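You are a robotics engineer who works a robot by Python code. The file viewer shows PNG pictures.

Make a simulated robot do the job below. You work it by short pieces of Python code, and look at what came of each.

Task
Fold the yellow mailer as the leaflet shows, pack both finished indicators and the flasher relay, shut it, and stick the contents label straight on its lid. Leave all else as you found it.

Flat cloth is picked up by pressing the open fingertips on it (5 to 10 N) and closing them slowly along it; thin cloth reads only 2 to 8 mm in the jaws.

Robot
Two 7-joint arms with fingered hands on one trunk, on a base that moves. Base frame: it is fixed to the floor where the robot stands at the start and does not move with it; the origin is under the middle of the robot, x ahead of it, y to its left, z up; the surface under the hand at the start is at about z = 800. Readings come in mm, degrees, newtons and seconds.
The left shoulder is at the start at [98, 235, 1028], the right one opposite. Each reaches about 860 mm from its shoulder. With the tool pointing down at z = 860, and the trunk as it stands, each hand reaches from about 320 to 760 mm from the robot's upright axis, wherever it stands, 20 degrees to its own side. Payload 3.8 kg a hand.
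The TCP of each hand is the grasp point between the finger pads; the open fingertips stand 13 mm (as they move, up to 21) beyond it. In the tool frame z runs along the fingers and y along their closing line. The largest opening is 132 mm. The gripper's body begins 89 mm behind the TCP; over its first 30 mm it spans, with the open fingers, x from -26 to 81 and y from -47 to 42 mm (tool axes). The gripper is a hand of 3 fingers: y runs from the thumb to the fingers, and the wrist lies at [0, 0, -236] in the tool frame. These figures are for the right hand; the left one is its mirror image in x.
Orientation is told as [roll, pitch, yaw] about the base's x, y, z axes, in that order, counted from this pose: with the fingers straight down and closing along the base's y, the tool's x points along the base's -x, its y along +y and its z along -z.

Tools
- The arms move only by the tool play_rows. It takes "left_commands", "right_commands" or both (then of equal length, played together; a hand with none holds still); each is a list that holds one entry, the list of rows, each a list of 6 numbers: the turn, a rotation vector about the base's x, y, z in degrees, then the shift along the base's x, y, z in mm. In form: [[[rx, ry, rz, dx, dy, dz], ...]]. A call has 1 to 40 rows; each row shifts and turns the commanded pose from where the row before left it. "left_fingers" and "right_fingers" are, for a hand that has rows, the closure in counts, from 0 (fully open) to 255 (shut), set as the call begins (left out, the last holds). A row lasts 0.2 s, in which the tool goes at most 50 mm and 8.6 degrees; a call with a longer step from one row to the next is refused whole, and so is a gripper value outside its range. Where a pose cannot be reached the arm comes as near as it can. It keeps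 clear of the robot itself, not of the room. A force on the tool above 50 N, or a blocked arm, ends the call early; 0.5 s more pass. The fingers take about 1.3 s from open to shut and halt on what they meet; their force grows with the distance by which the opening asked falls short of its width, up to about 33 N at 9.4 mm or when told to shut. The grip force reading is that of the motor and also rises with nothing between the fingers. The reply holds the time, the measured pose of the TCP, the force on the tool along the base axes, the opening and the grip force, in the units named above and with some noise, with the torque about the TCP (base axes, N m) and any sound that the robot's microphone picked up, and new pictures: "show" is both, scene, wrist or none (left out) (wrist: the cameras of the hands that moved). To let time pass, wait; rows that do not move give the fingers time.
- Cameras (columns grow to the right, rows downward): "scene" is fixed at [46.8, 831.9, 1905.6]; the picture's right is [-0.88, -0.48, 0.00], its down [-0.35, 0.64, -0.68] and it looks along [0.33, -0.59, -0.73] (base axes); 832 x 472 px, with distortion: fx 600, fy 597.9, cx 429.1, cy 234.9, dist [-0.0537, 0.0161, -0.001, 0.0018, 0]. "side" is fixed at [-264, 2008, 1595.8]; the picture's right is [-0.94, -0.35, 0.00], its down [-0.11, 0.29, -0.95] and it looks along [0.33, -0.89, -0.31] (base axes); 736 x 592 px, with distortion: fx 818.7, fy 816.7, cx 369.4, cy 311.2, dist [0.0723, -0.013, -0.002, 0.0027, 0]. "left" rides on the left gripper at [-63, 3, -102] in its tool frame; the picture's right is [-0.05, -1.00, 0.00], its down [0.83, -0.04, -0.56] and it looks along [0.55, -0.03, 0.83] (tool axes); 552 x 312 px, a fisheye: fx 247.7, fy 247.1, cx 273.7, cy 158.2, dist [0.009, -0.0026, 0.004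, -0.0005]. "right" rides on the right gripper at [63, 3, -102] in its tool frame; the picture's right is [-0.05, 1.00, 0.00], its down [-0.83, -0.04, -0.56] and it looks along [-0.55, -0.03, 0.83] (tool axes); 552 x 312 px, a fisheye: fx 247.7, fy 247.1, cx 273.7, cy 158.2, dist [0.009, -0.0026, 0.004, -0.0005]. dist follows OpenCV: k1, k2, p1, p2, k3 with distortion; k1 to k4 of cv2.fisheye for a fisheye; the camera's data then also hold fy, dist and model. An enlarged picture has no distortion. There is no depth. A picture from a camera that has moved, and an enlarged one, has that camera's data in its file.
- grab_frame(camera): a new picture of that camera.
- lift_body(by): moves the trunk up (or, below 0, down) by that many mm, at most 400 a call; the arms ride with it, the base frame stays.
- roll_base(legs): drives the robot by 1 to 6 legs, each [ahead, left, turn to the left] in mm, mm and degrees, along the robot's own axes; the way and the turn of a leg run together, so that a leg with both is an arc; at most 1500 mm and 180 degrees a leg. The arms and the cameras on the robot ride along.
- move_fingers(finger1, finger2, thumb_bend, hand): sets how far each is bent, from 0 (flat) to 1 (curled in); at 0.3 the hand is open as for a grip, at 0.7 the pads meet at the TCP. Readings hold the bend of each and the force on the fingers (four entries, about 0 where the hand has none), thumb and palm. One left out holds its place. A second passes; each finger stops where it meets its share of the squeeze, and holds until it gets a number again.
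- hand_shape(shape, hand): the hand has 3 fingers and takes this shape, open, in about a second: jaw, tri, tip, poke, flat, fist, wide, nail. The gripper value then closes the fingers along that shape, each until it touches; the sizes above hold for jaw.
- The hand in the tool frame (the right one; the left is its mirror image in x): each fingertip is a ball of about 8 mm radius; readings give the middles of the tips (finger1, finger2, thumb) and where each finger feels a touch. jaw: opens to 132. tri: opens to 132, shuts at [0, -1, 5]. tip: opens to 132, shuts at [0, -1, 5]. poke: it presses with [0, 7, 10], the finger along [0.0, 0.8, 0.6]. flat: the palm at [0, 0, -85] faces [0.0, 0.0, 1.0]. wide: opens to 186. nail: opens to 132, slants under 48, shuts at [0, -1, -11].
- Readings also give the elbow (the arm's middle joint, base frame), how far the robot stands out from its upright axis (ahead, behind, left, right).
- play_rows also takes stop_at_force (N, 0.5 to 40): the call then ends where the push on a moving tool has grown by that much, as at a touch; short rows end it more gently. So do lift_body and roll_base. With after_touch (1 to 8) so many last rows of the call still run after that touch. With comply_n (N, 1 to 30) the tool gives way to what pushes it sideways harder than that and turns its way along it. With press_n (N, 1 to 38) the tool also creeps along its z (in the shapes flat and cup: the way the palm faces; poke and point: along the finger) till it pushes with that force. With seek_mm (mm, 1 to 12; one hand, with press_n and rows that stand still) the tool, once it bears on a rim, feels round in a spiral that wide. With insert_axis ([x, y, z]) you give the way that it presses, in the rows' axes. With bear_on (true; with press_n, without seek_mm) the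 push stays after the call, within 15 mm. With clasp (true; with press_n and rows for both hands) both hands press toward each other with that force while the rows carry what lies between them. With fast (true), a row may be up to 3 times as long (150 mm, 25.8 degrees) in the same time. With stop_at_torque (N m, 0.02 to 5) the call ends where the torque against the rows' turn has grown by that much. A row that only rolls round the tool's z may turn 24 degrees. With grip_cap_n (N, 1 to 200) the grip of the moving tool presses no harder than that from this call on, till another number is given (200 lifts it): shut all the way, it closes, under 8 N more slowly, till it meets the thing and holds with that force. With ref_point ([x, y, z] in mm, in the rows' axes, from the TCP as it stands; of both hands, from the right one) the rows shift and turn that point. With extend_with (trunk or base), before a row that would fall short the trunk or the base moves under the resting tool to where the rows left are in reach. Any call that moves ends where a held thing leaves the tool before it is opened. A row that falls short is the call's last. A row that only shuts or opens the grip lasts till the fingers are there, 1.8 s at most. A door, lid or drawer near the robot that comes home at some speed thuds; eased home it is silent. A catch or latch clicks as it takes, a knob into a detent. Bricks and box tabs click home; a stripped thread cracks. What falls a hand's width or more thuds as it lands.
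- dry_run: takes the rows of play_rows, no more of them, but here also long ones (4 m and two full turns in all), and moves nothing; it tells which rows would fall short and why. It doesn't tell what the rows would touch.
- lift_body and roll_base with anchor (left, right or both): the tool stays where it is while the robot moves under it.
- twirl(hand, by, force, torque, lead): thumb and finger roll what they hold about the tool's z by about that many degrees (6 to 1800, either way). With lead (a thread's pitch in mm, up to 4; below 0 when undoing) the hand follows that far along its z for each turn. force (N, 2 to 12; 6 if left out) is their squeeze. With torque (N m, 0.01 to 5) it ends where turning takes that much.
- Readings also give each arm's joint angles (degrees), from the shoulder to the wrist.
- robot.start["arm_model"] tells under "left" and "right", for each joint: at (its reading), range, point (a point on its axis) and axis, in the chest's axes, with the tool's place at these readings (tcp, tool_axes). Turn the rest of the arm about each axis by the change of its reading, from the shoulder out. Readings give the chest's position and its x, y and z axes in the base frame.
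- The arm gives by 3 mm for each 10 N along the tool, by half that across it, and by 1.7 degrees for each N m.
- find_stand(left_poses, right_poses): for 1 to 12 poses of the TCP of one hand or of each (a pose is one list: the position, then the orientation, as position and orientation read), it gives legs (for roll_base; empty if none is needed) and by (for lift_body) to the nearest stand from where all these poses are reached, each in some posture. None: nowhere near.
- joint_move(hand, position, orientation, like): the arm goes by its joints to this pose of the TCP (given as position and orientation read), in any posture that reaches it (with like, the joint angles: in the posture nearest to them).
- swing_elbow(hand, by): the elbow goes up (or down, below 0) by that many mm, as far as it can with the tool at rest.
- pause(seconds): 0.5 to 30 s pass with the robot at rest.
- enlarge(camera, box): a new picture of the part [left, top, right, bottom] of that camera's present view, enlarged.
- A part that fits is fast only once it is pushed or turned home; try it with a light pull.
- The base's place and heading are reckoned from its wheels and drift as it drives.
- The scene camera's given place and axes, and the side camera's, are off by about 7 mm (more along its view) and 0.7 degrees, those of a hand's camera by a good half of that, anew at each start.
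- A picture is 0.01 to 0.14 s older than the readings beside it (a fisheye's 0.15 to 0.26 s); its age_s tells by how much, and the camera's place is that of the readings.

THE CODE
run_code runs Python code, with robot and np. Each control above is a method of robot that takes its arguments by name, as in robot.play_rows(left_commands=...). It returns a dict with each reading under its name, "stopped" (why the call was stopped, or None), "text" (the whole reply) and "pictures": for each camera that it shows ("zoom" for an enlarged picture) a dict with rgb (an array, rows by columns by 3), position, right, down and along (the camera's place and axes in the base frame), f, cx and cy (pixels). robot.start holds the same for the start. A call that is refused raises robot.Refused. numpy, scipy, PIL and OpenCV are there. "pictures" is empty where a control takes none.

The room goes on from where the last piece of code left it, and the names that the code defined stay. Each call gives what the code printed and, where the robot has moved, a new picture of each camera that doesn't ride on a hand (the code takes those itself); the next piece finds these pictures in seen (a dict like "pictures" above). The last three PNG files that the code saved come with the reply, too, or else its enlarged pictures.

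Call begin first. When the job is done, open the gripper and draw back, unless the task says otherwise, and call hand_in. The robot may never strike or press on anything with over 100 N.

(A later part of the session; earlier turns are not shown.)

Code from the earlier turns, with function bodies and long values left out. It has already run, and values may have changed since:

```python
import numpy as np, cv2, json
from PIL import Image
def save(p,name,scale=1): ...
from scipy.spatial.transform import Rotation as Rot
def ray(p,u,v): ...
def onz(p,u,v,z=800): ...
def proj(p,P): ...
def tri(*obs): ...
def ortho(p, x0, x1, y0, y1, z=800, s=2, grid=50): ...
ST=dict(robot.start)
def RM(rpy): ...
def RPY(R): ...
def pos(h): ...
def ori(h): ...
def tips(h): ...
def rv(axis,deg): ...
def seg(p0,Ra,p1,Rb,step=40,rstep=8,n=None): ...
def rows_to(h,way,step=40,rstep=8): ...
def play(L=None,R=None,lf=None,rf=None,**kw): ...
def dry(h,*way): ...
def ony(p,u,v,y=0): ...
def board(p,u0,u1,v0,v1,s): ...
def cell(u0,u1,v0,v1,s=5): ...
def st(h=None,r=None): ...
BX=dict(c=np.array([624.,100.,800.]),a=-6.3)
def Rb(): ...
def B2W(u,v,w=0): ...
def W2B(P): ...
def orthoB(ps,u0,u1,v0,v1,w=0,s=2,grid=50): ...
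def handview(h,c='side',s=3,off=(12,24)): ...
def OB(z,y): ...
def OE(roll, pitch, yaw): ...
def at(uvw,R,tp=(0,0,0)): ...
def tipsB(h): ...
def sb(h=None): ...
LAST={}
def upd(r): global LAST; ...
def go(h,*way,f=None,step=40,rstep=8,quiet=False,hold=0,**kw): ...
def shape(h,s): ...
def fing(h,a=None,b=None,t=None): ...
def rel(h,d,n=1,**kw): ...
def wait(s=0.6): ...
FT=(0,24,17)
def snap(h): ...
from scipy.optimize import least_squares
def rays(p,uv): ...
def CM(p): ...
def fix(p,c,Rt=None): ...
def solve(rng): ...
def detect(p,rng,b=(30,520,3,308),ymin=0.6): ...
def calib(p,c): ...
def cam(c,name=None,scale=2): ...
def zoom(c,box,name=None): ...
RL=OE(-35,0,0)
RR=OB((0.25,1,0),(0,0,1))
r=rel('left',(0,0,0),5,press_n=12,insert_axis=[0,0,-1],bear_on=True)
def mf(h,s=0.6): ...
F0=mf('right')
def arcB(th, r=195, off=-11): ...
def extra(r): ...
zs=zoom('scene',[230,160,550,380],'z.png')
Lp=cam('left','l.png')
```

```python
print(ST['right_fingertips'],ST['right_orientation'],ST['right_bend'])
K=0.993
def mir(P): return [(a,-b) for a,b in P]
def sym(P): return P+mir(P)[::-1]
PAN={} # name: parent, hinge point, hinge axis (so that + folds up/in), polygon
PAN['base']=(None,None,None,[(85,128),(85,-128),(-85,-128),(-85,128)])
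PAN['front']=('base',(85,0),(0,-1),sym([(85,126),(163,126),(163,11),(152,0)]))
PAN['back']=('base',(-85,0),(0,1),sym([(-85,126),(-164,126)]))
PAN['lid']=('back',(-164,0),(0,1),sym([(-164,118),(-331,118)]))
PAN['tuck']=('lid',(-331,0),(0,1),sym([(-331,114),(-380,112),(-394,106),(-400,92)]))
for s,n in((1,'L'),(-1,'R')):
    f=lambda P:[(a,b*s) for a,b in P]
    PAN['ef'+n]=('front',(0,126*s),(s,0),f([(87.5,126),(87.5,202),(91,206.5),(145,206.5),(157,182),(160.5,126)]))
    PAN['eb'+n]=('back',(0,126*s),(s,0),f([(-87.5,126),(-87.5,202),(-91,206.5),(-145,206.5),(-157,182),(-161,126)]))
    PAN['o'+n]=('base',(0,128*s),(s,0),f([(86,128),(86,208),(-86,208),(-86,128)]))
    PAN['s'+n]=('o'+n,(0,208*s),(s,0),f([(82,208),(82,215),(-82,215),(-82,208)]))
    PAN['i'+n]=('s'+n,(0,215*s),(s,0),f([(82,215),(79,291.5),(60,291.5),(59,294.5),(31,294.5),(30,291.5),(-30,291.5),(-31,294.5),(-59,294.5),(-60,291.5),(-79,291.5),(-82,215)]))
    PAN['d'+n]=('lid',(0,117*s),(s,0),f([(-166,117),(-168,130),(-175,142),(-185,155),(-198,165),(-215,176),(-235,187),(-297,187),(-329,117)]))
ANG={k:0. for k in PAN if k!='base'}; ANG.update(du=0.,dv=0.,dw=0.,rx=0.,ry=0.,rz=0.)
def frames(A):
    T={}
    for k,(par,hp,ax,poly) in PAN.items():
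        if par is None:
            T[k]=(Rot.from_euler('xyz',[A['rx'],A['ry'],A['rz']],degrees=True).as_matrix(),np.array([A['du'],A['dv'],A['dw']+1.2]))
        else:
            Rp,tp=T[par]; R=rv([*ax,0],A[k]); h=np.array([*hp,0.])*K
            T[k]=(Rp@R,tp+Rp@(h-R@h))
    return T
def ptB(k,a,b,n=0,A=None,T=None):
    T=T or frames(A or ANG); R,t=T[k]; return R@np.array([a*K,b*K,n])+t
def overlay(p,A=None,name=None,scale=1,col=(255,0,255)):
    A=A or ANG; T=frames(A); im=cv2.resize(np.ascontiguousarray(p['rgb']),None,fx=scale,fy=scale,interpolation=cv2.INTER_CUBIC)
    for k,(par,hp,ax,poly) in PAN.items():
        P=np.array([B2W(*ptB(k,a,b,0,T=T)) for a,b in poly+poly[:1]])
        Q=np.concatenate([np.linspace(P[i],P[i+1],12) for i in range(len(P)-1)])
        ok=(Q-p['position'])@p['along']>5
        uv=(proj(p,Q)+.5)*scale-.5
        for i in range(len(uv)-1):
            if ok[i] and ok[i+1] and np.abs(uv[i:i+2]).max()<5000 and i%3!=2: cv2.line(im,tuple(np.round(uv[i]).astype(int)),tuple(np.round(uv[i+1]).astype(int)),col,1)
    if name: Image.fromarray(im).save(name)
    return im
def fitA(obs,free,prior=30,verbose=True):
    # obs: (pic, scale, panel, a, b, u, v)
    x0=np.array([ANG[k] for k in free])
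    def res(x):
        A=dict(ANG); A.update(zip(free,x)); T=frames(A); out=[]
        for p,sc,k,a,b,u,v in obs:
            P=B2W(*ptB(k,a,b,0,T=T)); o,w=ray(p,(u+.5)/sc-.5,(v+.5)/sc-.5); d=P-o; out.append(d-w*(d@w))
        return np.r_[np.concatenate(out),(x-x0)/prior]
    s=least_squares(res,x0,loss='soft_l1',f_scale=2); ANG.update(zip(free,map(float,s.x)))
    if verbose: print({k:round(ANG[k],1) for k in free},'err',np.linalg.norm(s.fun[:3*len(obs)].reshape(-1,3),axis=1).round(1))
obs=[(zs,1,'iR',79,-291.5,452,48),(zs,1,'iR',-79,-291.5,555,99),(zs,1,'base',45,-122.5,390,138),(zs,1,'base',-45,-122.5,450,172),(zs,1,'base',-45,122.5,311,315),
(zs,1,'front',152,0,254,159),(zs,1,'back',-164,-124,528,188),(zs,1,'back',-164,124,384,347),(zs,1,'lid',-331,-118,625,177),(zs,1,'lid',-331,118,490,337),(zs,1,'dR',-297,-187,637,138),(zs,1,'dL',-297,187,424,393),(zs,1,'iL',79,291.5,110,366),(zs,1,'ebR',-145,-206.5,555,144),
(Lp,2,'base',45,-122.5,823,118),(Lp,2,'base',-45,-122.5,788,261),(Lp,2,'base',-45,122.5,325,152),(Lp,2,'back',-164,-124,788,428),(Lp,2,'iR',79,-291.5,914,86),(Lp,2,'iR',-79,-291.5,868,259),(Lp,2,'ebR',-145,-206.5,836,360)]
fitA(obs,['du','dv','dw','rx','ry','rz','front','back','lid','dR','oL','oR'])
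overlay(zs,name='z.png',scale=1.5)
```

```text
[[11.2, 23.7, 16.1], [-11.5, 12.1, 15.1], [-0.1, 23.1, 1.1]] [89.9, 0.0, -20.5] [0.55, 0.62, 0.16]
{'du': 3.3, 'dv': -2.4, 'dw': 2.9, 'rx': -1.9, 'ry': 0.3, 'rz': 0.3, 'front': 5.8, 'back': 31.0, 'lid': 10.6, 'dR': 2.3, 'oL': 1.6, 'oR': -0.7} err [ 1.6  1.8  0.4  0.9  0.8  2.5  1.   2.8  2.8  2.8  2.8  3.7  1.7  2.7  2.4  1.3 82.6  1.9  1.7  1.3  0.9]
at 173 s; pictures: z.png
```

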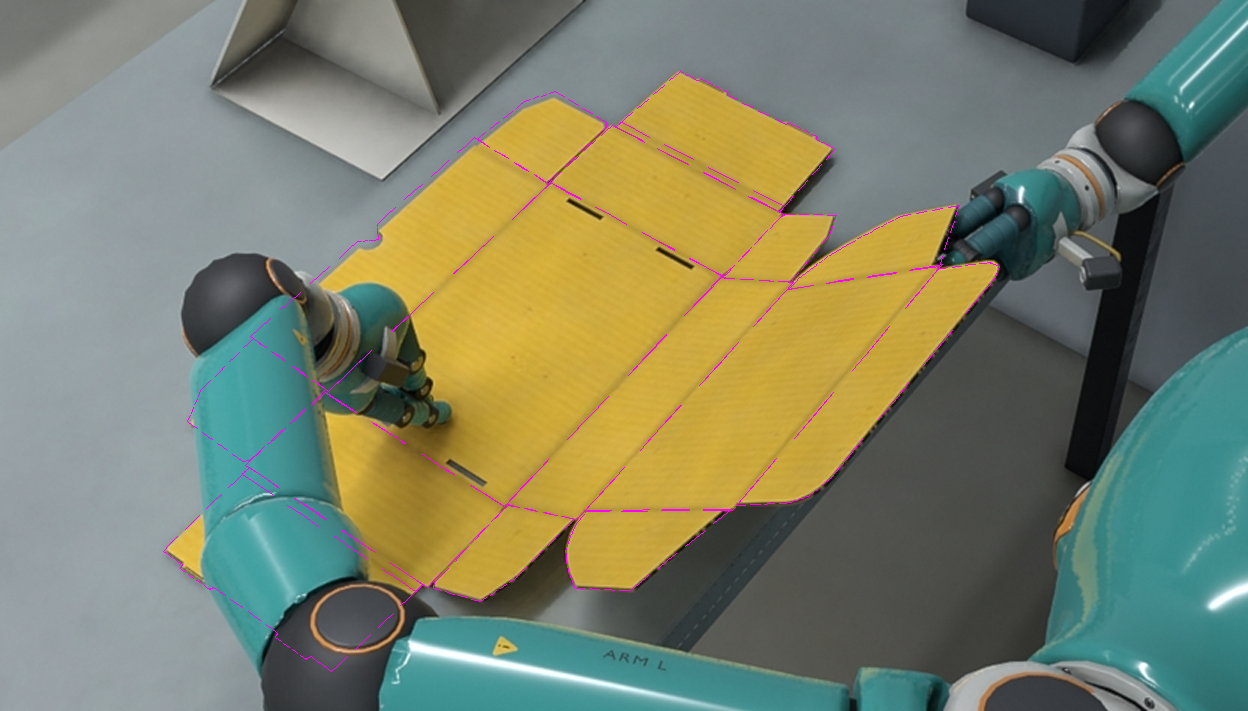

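```python
RR2=OB((0.1,1,-0.05),(0,0,1))
for th,r_ in((55,185),(70,175),(85,165),(98,160)):
    t=th
    Rr=Rb()@rv([0,1,0],min(th,80)*0.6)@Rb().T@OB((0.1,1,0),(0,0,1))
    u,w=arcB(th,r_,-14); go('right',at((u,-112,w),Rr,FT),step=10,quiet=True); F=mf('right'); print(th,F.round(2).tolist(),tipsB('right')[:2].tolist(),ST['right_fingertips'][1])
sb()
zs=zoom('scene',[230,130,550,380]); zd=zoom('side',[200,220,500,430])
ANG.update(back=85,front=0,rx=0,dw=0); overlay(zs,name='z.png',scale=1.3); overlay(zd,name='z2.png',scale=1.3);
```

```text
55 [-1.34, 0.08, -1.46] [[-209.98799136562613, -111.39146006628765, 150.58821092308668], [-196.88365993368797, -115.87948503596891, 128.50463943672074]] [-12.1, 12.2, 14.0]
70 [-1.56, -0.19, -0.6] [[-167.95471404764018, -110.79648521674471, 168.11291293664286], [-158.18815614915783, -114.7785293994375, 143.8160474815543]] [-11.9, 11.7, 14.8]
85 [-1.56, -0.09, 0.31] [[-122.8304671576515, -111.55289575928983, 173.03833301928628], [-117.35221432852458, -116.36795115025178, 146.67597372573792]] [-11.7, 9.6, 14.0]
98 [-1.66, 0.04, 0.23] [[-84.61909497102245, -110.65204116989143, 169.2865707811939], [-76.94285913912445, -114.90120582305317, 144.92533100971653]] [-11.7, 12.7, 14.7]
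L tcp [12.9 86.2 37.1] tips [25.  94.3 11.9] [ 1.4 94.9 11.4] [ 12.8 102.7  22.6] F [ 1.9 -0.3 12.3] ff [0.1, 0.0] [0.0, 0.1] J [110  56 -85  68 -51  61 -64] el [-236  373  276]
R tcp [ -95.2 -128.3  146.3] tips [ -84.6 -110.7  169.3] [ -76.9 -114.9  144.9] [ -78.1 -127.3  161.4] F [-1.7  0.   0.2] ff [0.1, 0.0] [0.0, 0.0] J [ 114   82 -110   98   28   54  101] el [-334 -489  318]
at 181 s; pictures: scene, side, z.png, z2.png
```

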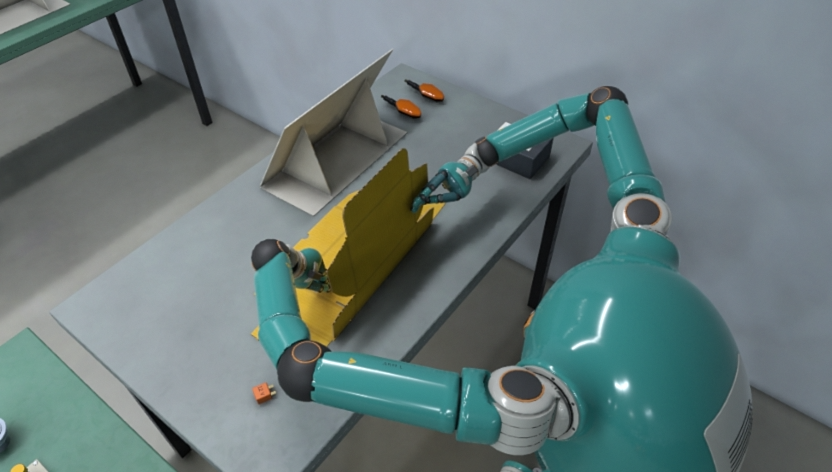

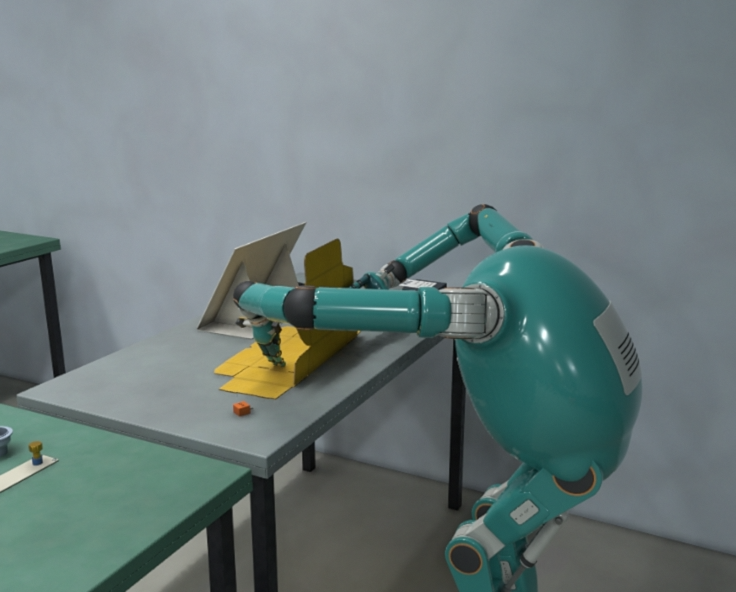

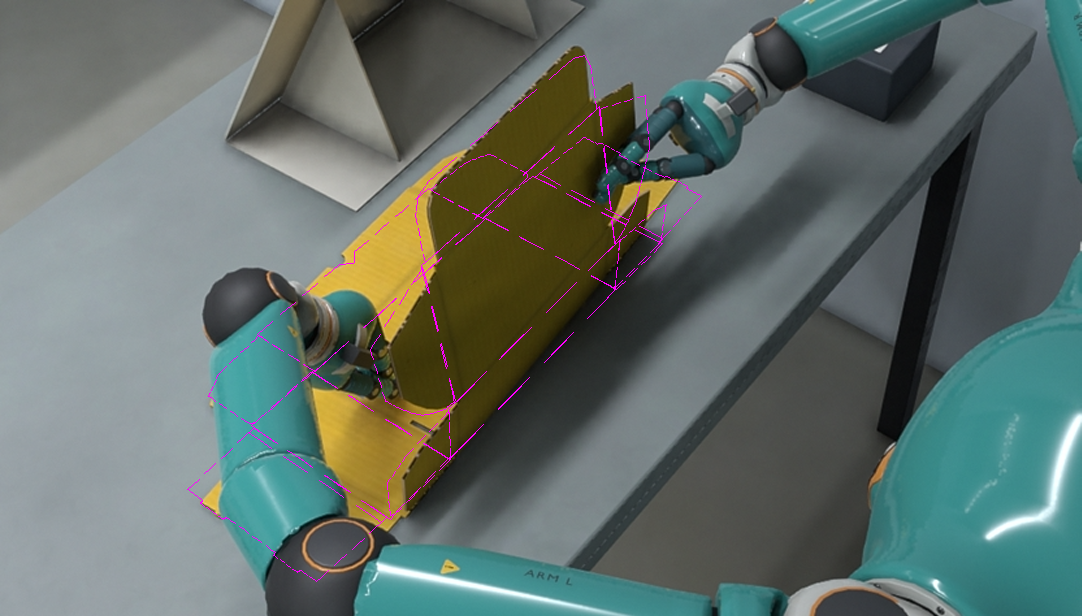

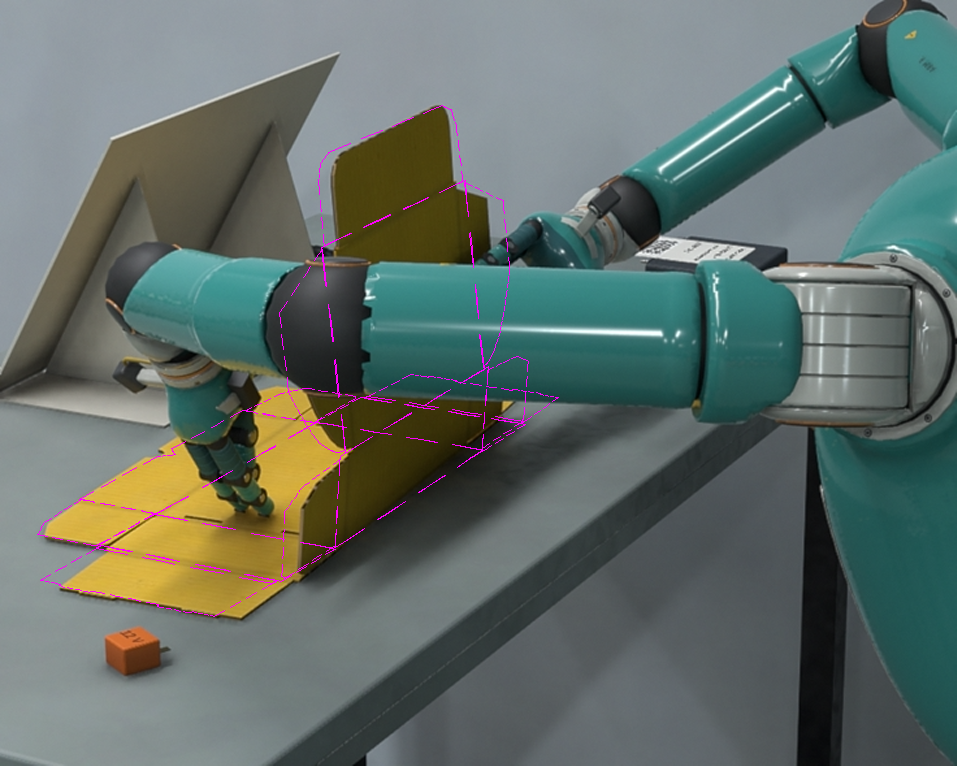

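```python
S=1.3
obs=[(zs,S,'iL',79,291.5,200,502),(zs,S,'iR',-79,-291.5,678,180),(zs,S,'front',152,0,346,262),(zs,S,'ebL',-145,206.5,404,480),(zs,S,'ebR',-145,-206.5,649,191),(zs,S,'dR',-297,-187,633,84),(zs,S,'dL',-297,187,389,343),(zs,S,'tuck',-397,-100,580,46),(zs,S,'tuck',-397,100,432,195),
(zd,S,'iL',79,291.5,62,588),(zd,S,'iL',-79,291.5,243,617),(zd,S,'ebL',-145,206.5,302,510),(zd,S,'dR',-297,-187,488,198),(zd,S,'tuck',-397,-100,444,106),(zd,S,'tuck',-397,100,337,153),(zd,S,'efL',145,206.5,45,537)]
fitA(obs,['du','dv','rz','rx','ry','dw','back','lid','dR'])
for i in range(5):
    rel('right',(-12,0,-2),2,quiet=True); print(mf('right').round(2).tolist(),tipsB('right')[:2].round(0).tolist())
rel('right',(-40,0,-10),2)
zs=zoom('scene',[230,130,550,380],'z.png'); zd=zoom('side',[200,220,500,430],'z2.png')
```

```text
{'du': 8.6, 'dv': -5.5, 'rz': 5.2, 'rx': 0.1, 'ry': -0.8, 'dw': -0.9, 'back': 89.6, 'lid': 4.8, 'dR': 1.0} err [0.7 4.9 3.4 0.7 1.5 1.3 3.5 2.6 7.5 4.1 0.5 0.3 0.3 1.7 3.4 0.8]
[-1.2, 0.14, 0.16] [[-95.0, -111.0, 169.0], [-85.0, -113.0, 145.0]]
[-0.95, 0.16, 0.31] [[-110.0, -111.0, 166.0], [-100.0, -116.0, 144.0]]
[-0.98, -0.38, -0.36] [[-122.0, -111.0, 164.0], [-112.0, -116.0, 142.0]]
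[-0.79, 0.09, -0.34] [[-135.0, -113.0, 161.0], [-124.0, -116.0, 139.0]]
[-0.36, -0.37, -0.29] [[-146.0, -112.0, 158.0], [-136.0, -115.0, 136.0]]
R tcp [-195.  -128.9  126.8] tips [-185.9 -111.8  148.8] [-175.4 -114.9  126.6] [-178.6 -127.8  141.4] F [ 0.9 -0.3 -0.3] ff [0.0, 0.0] [0.1, 0.0] J [ 109   94 -112  119   28   47   90] el [-388 -526  324]
at 190 s; pictures: scene, side, z.png, z2.png
```

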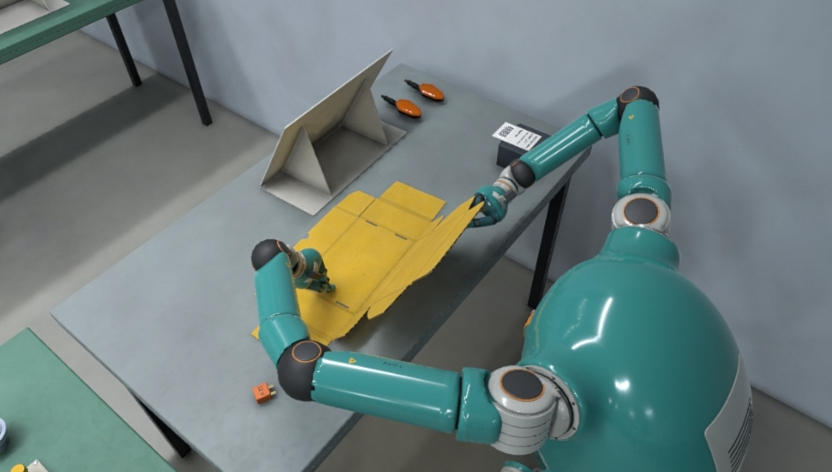

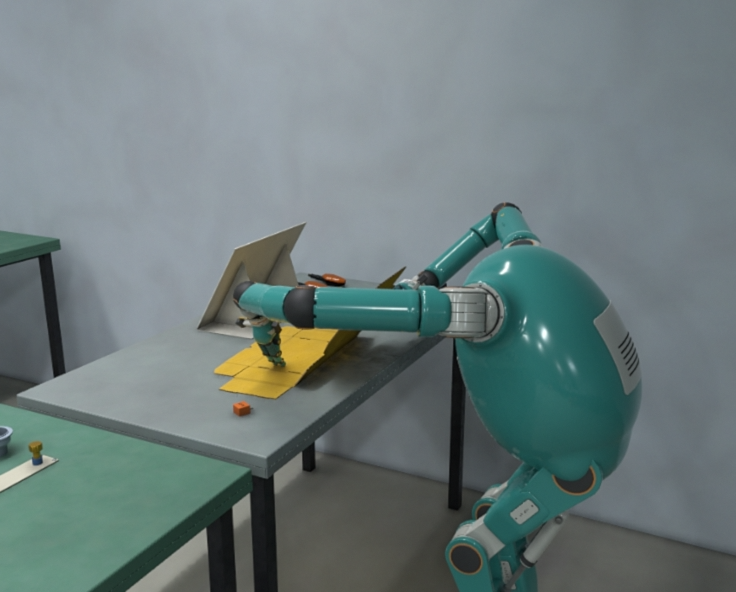

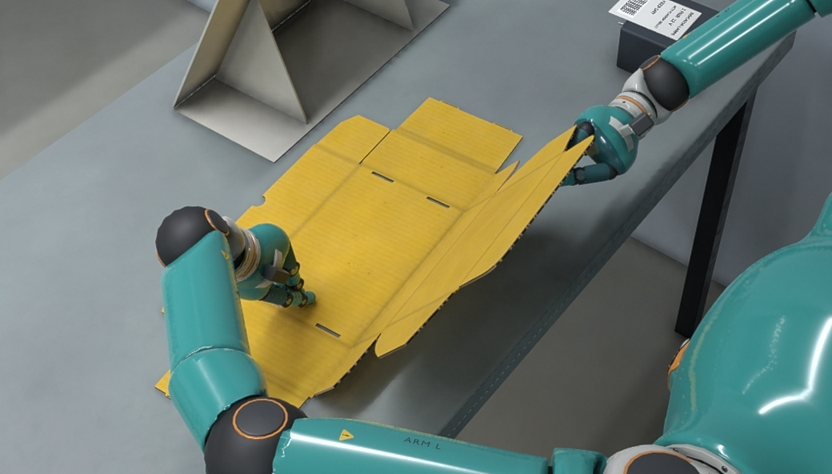

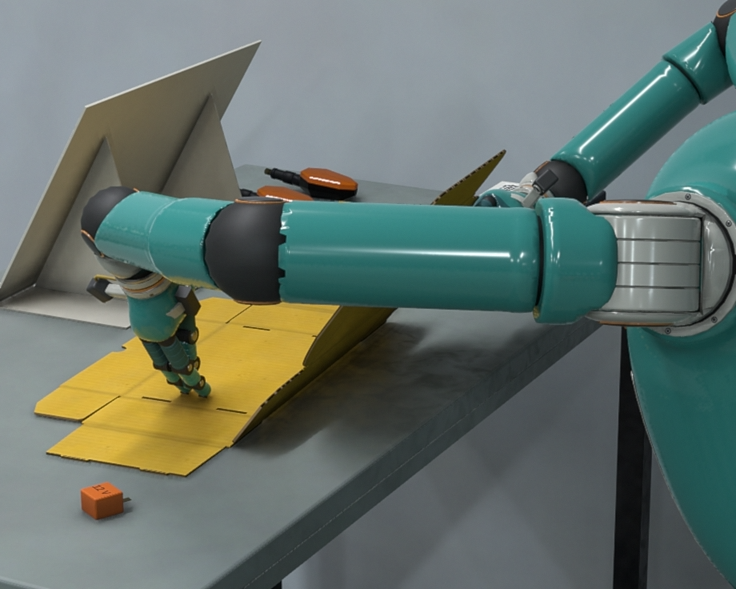

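```python
rel('right',(-25,0,-45),3); wait(1.0)
zs=zoom('scene',[230,130,550,380]); zd=zoom('side',[200,220,500,430])
ANG.update(back=50,lid=0,rx=0,ry=0,dw=0,dR=0,oL=0,oR=0); overlay(zs,name='z.png',scale=1.3); overlay(zd,name='z2.png',scale=1.3);
```

```text
R tcp [-222.1 -128.9   82.3] tips [-213.  -111.8  104.3] [-202.5 -114.8   82.1] [-205.6 -127.2   95.9] F [ 0.  -1.1  0.6] ff [0.0, 0.0] [0.1, 0.1] J [ 101   92 -112  120   30   47   80] el [-387 -525  304]
at 192 s; pictures: scene, side, z.png, z2.png
```

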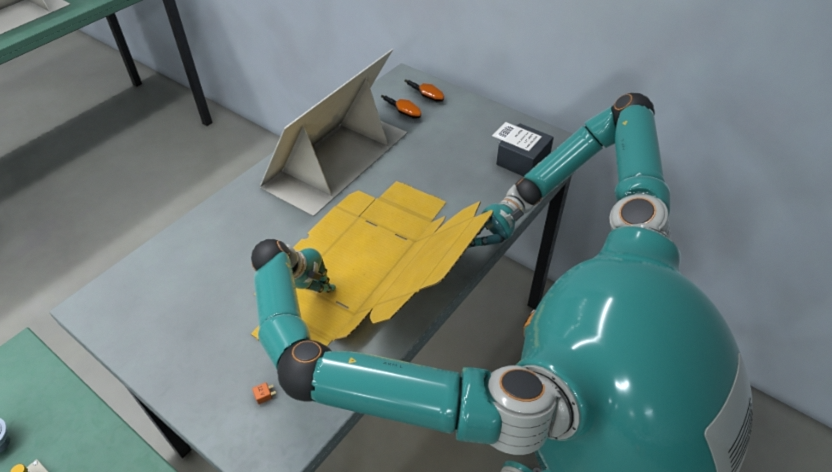

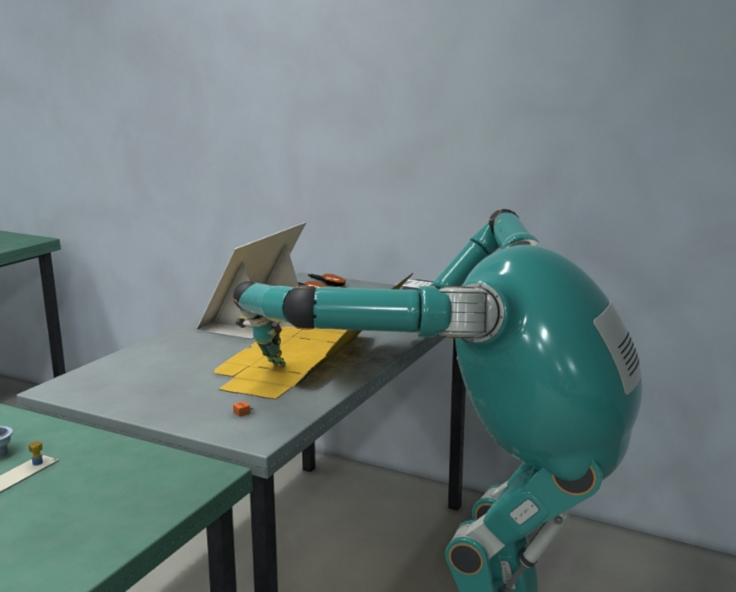

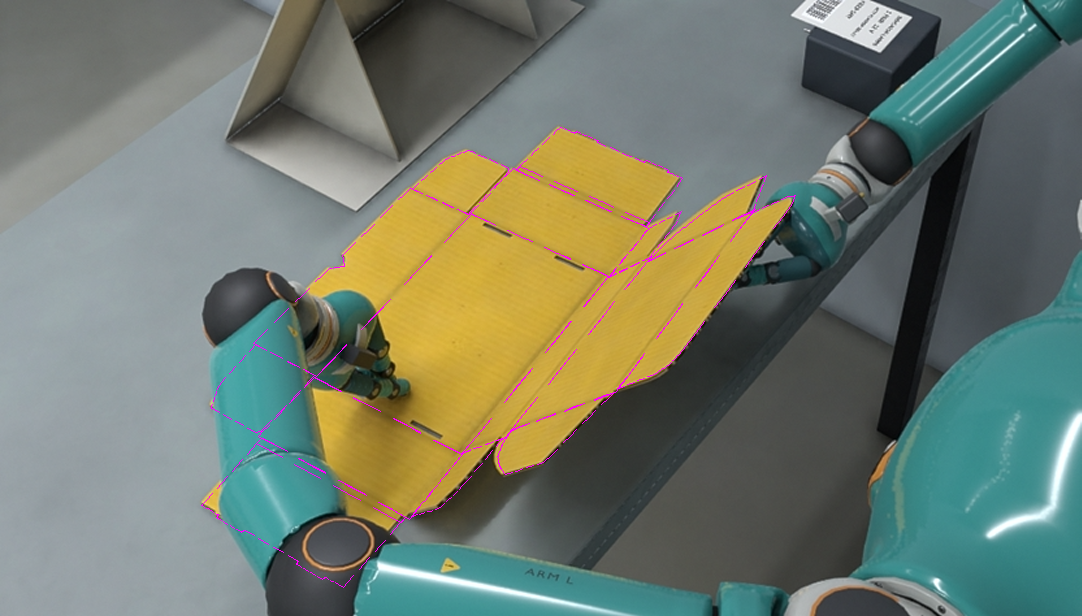

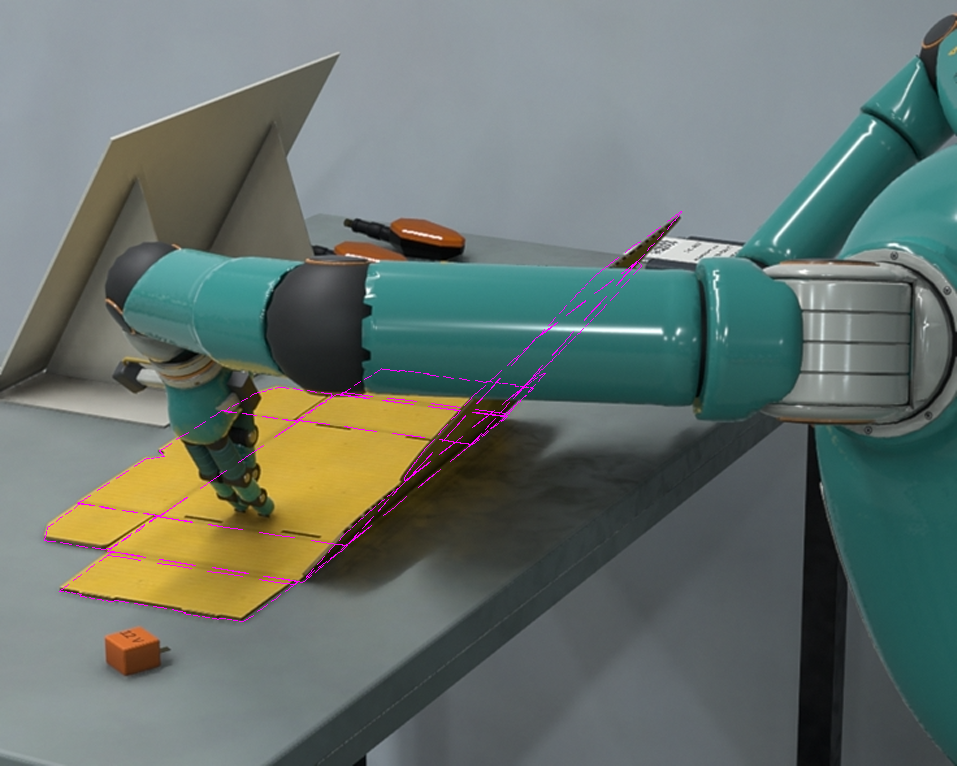

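```python
def absorb():
    BX['c']=B2W(ANG['du'],ANG['dv'],0); BX['a']+=ANG['rz']; ANG.update(du=0.,dv=0.,rz=0.); print(BX)
absorb()
rel('left',(0,0,25),2,quiet=True)
RL=OE(-45,0,0)
dry('left',at((62,60,15),RL,FT))
go('left',at((62,60,35),RL,FT),at((62,60,15),RL,FT))
r=rel('left',(0,0,0),5,press_n=14,insert_axis=[0,0,-1],bear_on=True)
def RRth(th): return Rb()@rv([0,1,0],(th-50)*0.6)@Rb().T@OB((0.57,0.82,0),(0,0,1))
u,w=arcB(50,125,-30); print(u,w)
go('right',at((-240,-110,92),OB((0.3,0.95,0),(0,0,1)),FT),at((-230,20,90),RRth(50),FT),step=20,stop_at_force=4)
wait(); cam('right','r.png')
```

```text
{'c': array([632.6,  98.2, 800. ]), 'a': np.float64(-1.421373872742354), 'top': np.float64(1.6454671567557853)}
every row is in reach
left fingertips at the last pose, as now bent (base frame): [[708.0, 157.0, 815.0], [684.0, 158.0, 815.0], [696.0, 168.0, 826.0]]
L tcp [63.  54.9 42.9] tips [75.1 60.5 15. ] [51.2 61.  13.7] [62.4 71.5 25.8] F [-1.1 -0.2  0. ] ff [0.1, 0.0] [0.0, 0.0] J [106  46 -78  50 -45  62 -71] el [-202  357  251]
L tcp [62.  56.6 37.8] tips [73.8 61.3 11.3] [49.9 60.9 10.8] [62.6 72.2 20.5] F [-1.8  3.  10.5] ff [0.0, 0.0] [0.0, 0.0] J [106  46 -78  50 -46  62 -72] el [-202  356  243]
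-188.32978450438677 77.47192709927607
R tcp [-239.5    5.6   66.9] tips [-240.8   25.3   89.5] [-220.2   10.6   79.9] [-238.3    6.7   89.6] F [-0.1  0.3  0.6] ff [0.0, 0.0] [0.1, 0.0] J [ 74  74 -90 139 107  37 -54] el [-405 -458  191]
at 203 s; pictures: scene, side, r.png
```

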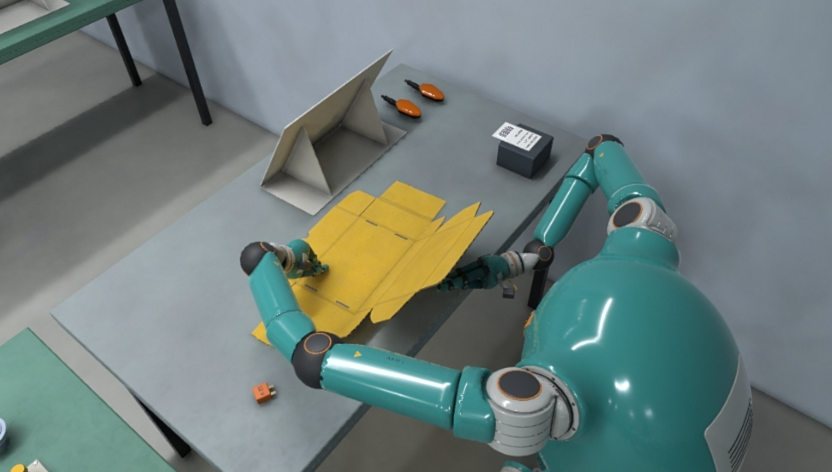

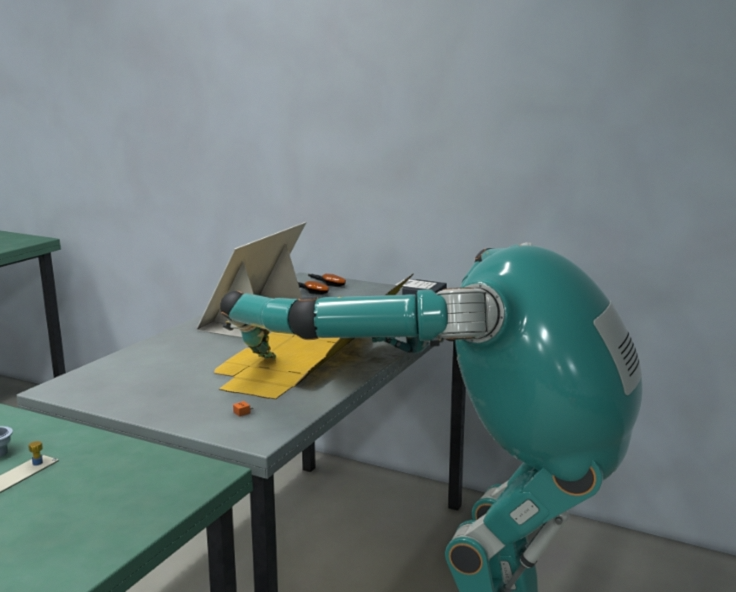

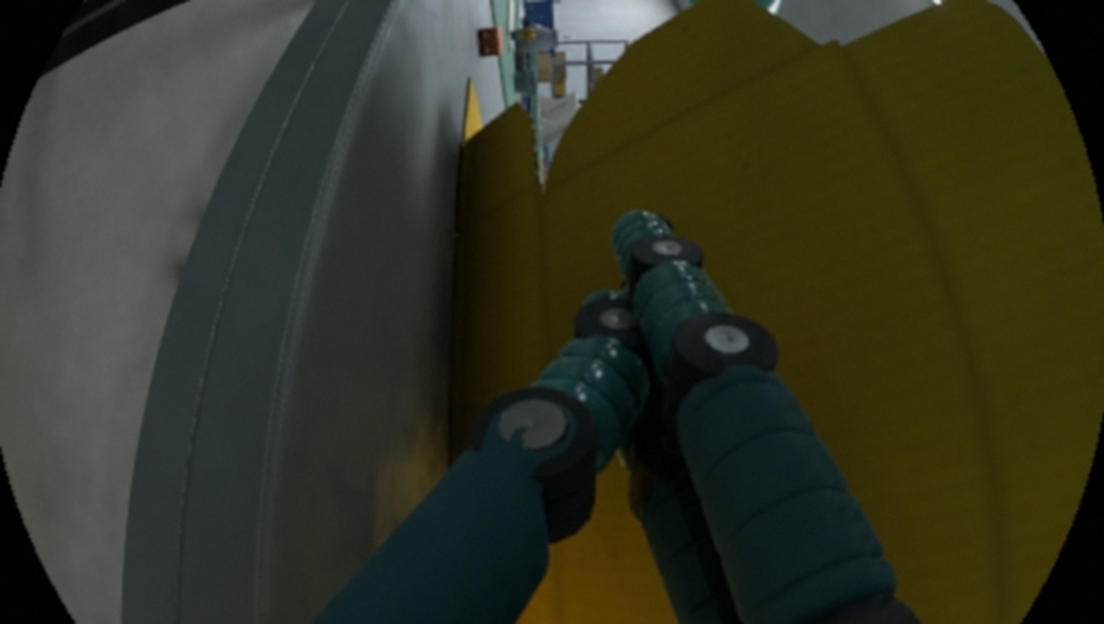

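```python
FT2=np.array(ST['right_fingertips'][1])
for th,r_ in((50,112),(65,102),(80,90),(95,80),(108,74),(120,72)):
    u,w=arcB(th,r_,-10); go('right',at((u,35,w),RRth(th),FT2),step=10,quiet=True); F=mf('right'); print(th,F.round(2).tolist(),tipsB('right')[1].round(0).tolist(),ST['right_fingertips'][1],(np.array(ST['left_mean force'])@Rb()).round(1).tolist())
sb()
zs=zoom('scene',[230,130,550,380]); zd=zoom('side',[200,220,500,430])
ANG.update(back=120,lid=0); overlay(zs,name='z.png',scale=1.3); overlay(zd,name='z2.png',scale=1.3);
```

```text
50 [0.01, -0.06, 0.16] [-164.0, 34.0, 80.0] [-13.0, 13.0, 15.0] [-0.3, 4.4, 13.0]
65 [-0.37, 0.43, -0.15] [-138.0, 36.0, 89.0] [-13.0, 13.0, 15.0] [0.3, 3.4, 13.8]
80 [-1.7, -0.41, -0.04] [-111.0, 35.0, 88.0] [-12.1, 12.1, 14.6] [0.1, 3.5, 12.4]
95 [-2.31, -0.39, 1.18] [-90.0, 36.0, 81.0] [-12.1, 12.1, 14.6] [-0.1, 4.4, 11.8]
108 [-0.49, 0.69, 7.95] [-72.0, 34.0, 81.0] [-12.2, 11.4, 13.2] [1.3, 2.8, 14.1]
120 [2.78, 0.57, 11.6] [-54.0, 35.0, 74.0] [-12.5, 15.5, 15.1] [1.1, 3.7, 13.0]
L tcp [63.1 57.3 28.2] tips [74.8 53.9 13.6] [51.2 54.5 11.3] [63.1 72.5 11.5] F [ 1.1  3.7 13. ] ff [0.0, 17.2] [0.0, 0.0] J [105  45 -77  49 -46  62 -73] el [-202  355  238]
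R tcp [-78.5  29.5  74.8] tips [-63.5  49.9  93.7] [-54.1  34.7  73.9] [-61.   30.2  94.3] F [ 2.8  0.6 11.6] ff [0.0, 18.8] [0.1, 0.0] J [108  67 -96 112 149   3 -27] el [-320 -398  285]
at 214 s; pictures: scene, side, z.png, z2.png
```

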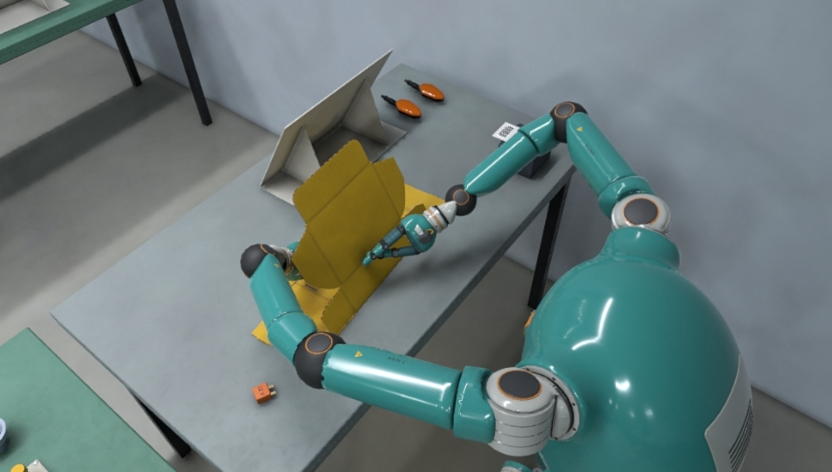

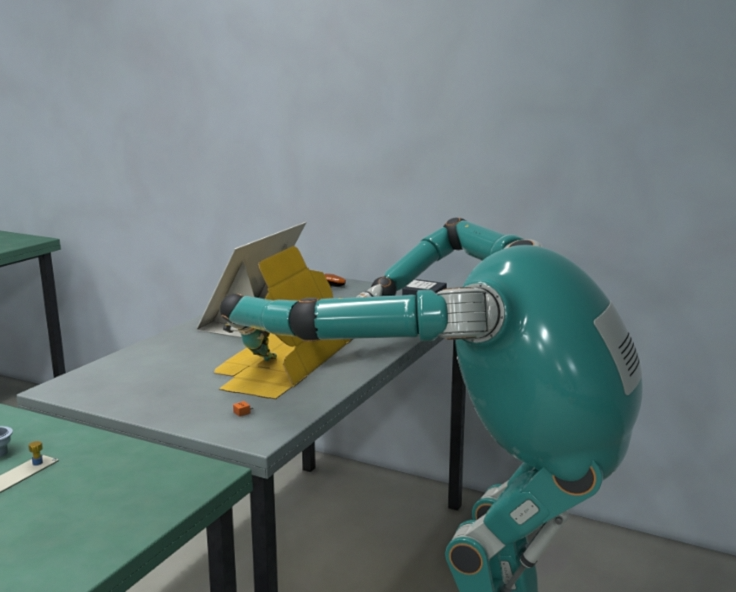

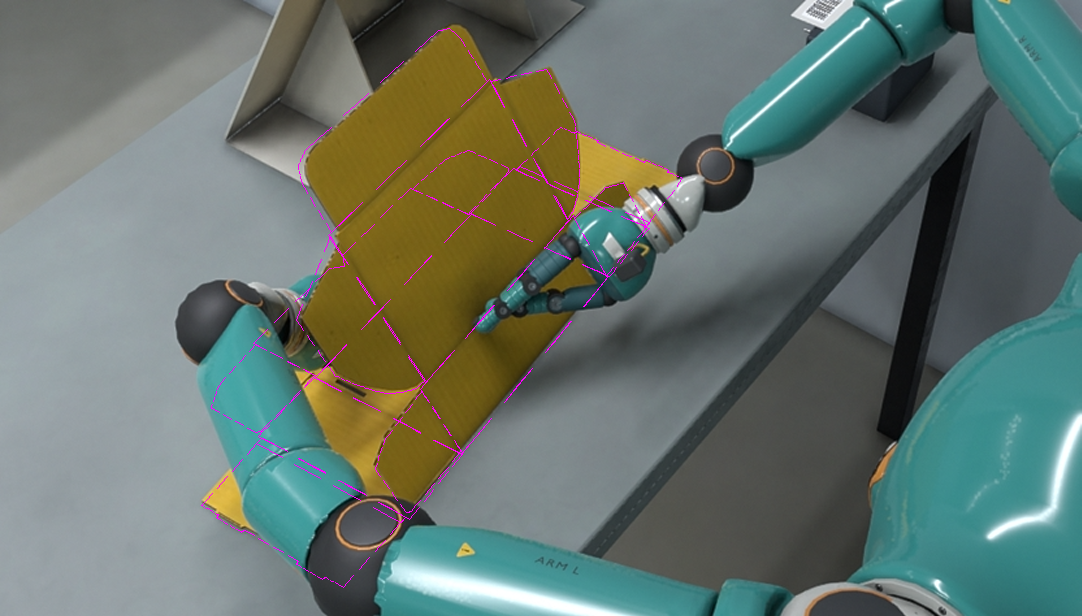

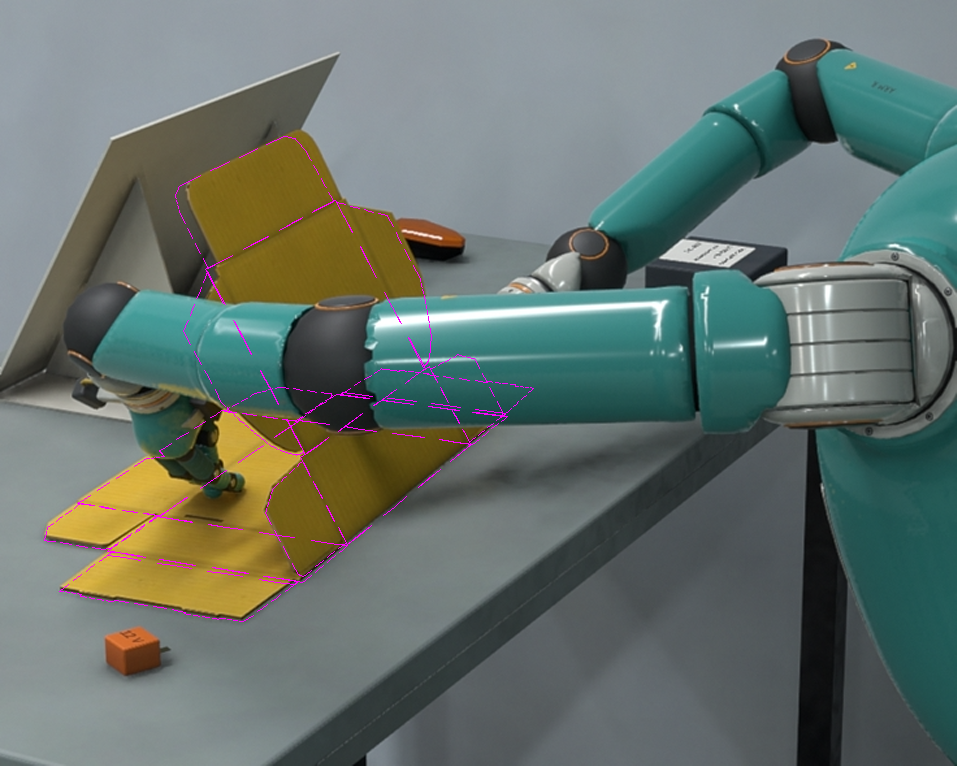

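```python
FT2=np.array(ST['right_fingertips'][1])
for th,r_ in((121,84),(127,84),(115,86),(100,88),(90,90),(80,95),(68,100)):
    u,w=arcB(th,r_,-10); go('right',at((u,35,w),RRth(th),FT2),step=10,quiet=True); F=mf('right'); print(th,F.round(2).tolist(),tipsB('right')[1].round(0).tolist(),ST['right_fingertips'][1])
sb()
zs=zoom('scene',[230,130,550,380]); zd=zoom('side',[200,220,500,430])
ANG.update(back=90,lid=0); overlay(zs,name='z.png',scale=1.3); overlay(zd,name='z2.png',scale=1.3);
```

```text
121 [3.08, 0.44, 9.93] [-54.0, 34.0, 74.0] [-12.1, 10.2, 13.5]
127 [3.24, 1.01, 11.16] [-48.0, 32.0, 72.0] [-12.3, 9.4, 13.5]
115 [2.81, -1.46, 9.91] [-62.0, 34.0, 78.0] [-12.3, 9.4, 13.5]
100 [0.17, -0.22, 9.14] [-88.0, 35.0, 82.0] [-11.3, 7.1, 14.1]
90 [0.14, -0.03, -0.15] [-100.0, 36.0, 79.0] [-11.8, 10.6, 13.4]
80 [0.2, 0.6, 0.0] [-114.0, 32.0, 88.0] [-11.8, 10.6, 13.4]
68 [0.39, 0.25, -0.02] [-133.0, 36.0, 86.0] [-11.8, 10.6, 13.4]
L tcp [64.  52.6 29.5] tips [76.2 50.6 11.7] [52.4 46.1 16. ] [64.  76.7 10.6] F [-0.7 -1.9 15.3] ff [4.6, 0.0] [20.5, 0.0] J [105  45 -77  49 -46  61 -73] el [-199  350  239]
R tcp [-152.3   31.9   78.8] tips [-148.6   51.9  101.6] [-133.3   36.2   86. ] [-147.7   31.6  103.2] F [ 0.4  0.2 -0. ] ff [0.1, 0.1] [0.0, 0.0] J [  98   69 -100  129  123   33  -40] el [-341 -417  250]
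at 224 s; pictures: scene, side, z.png, z2.png
```

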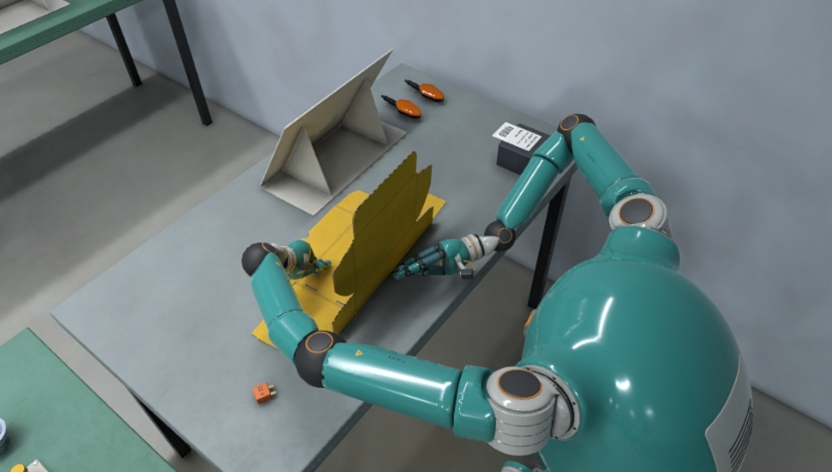

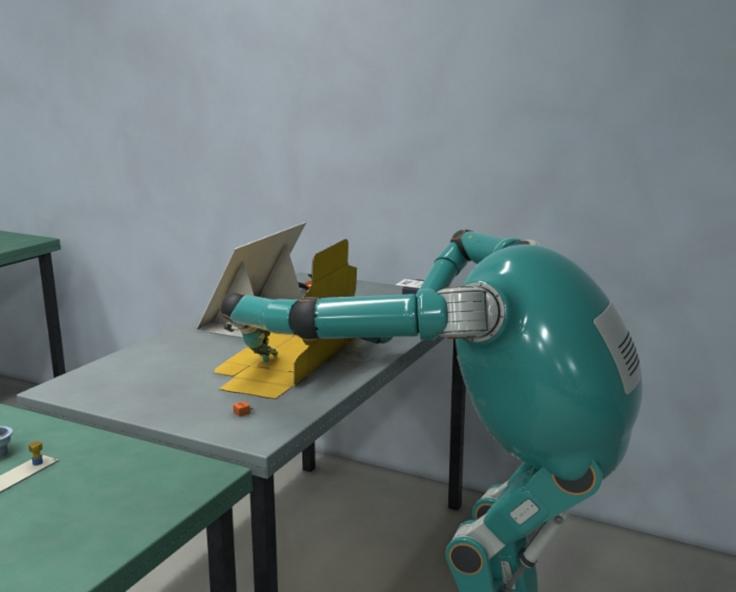

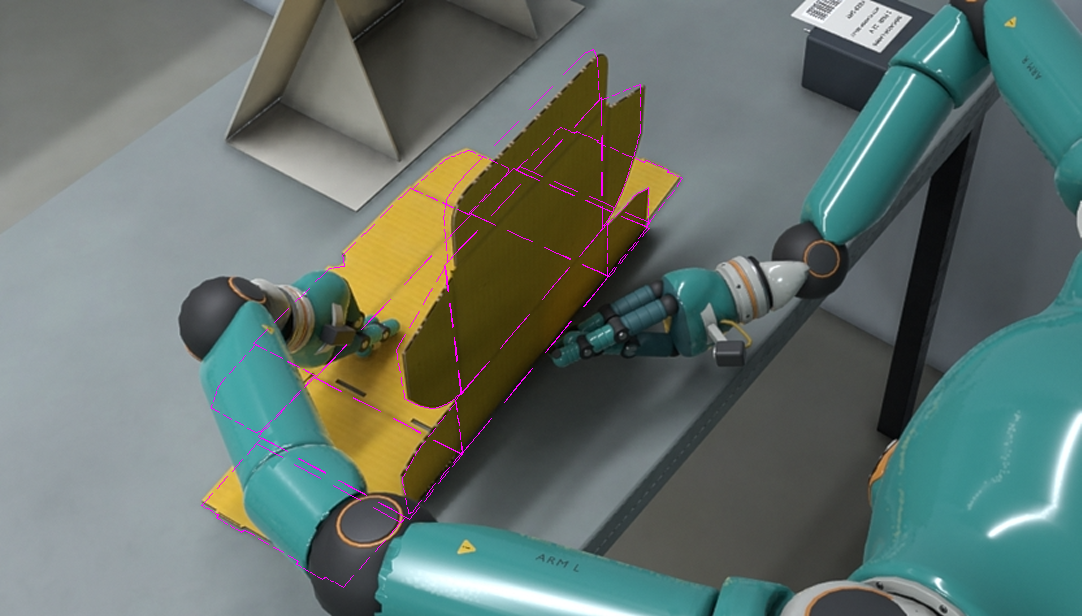

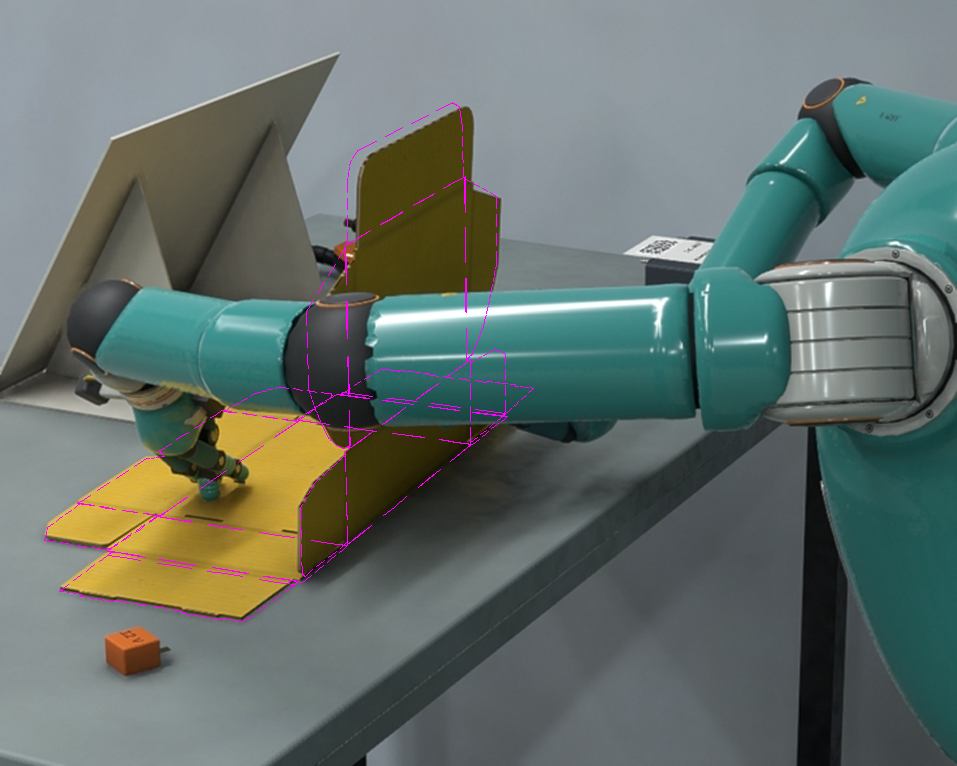

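```python
ANG.update(back=90,lid=-1,tuck=-6)
rel('left',(0,15,40),3,quiet=True)
go('left',at((40,200,150),OE(-20,0,0)),at((-20,330,170),OE(0,0,-64)))
go('right',at((-180,-60,130),RRth(68),FT),at((-200,-290,200),OB((0.2,0.6,-0.8),(0,1,0.5)),FT),at((-120,-330,200),OE(0,0,90)),at((-100,-330,200),OE(0,-10,170)))
shape('left','jaw'); shape('right','jaw')
ims=[]
for a,t in((0.75,0),(0.82,0),(0.9,0),(0,0.75),(0,0.85),(0,0.95)):
    if a==0 and t==0.75: fing('left',0,0,0)
    fing('left',a,a,t); wait(0.5); ims.append(handview('left',off=(0,0)))
for i,n in enumerate('ab'): Image.fromarray(np.hstack(ims[3*i:3*i+3])).save(n+'.png')
```

```text
L tcp [-17.6 328.4 169. ] tips [  0.2 323.6 154.4] [-19.7 341.8 156.4] [ 12.8 343.3 174.4] F [ 0.5 -0.4 -0.3] ff [0.0, 0.0] [0.1, 0.0] J [ 126   76  -86   79  -74   95 -119] el [-275  478  371]
R tcp [ -99.8 -329.   200.8] tips [ -89.5 -353.7  186.3] [-110.8 -337.4  185.3] [-104.2 -353.4  200.4] F [-0.1 -0.1  0.2] ff [0.0, 0.1] [0.1, 0.1] J [125  87 -80  93 -78  92 -50] el [-410 -452  373]
left tips(tool) [[-12.6, 2.2, 1.6], [12.1, 3.9, 2.3], [0.3, -95.0, -8.9]]
left tips(tool) [[-12.0, -10.5, -10.8], [12.5, -10.6, -11.5], [0.1, -96.7, -9.5]]
left tips(tool) [[-11.9, -18.9, -24.7], [11.6, -17.7, -26.1], [0.1, -96.7, -9.5]]
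left tips(tool) [[-11.8, 38.1, 5.3], [11.0, 38.3, 4.2], [0.1, -96.7, -9.5]]
left tips(tool) [[-12.3, 93.4, -6.3], [11.9, 92.2, -5.7], [0.3, -2.9, 2.0]]
left tips(tool) [[-11.8, 103.9, -14.5], [11.7, 102.6, -13.1], [-0.1, 14.2, -12.4]]
left tips(tool) [[-11.8, 103.9, -14.5], [11.7, 102.6, -13.1], [-0.5, 24.1, -27.7]]
at 249 s; pictures: scene, side, a.png, b.png
```

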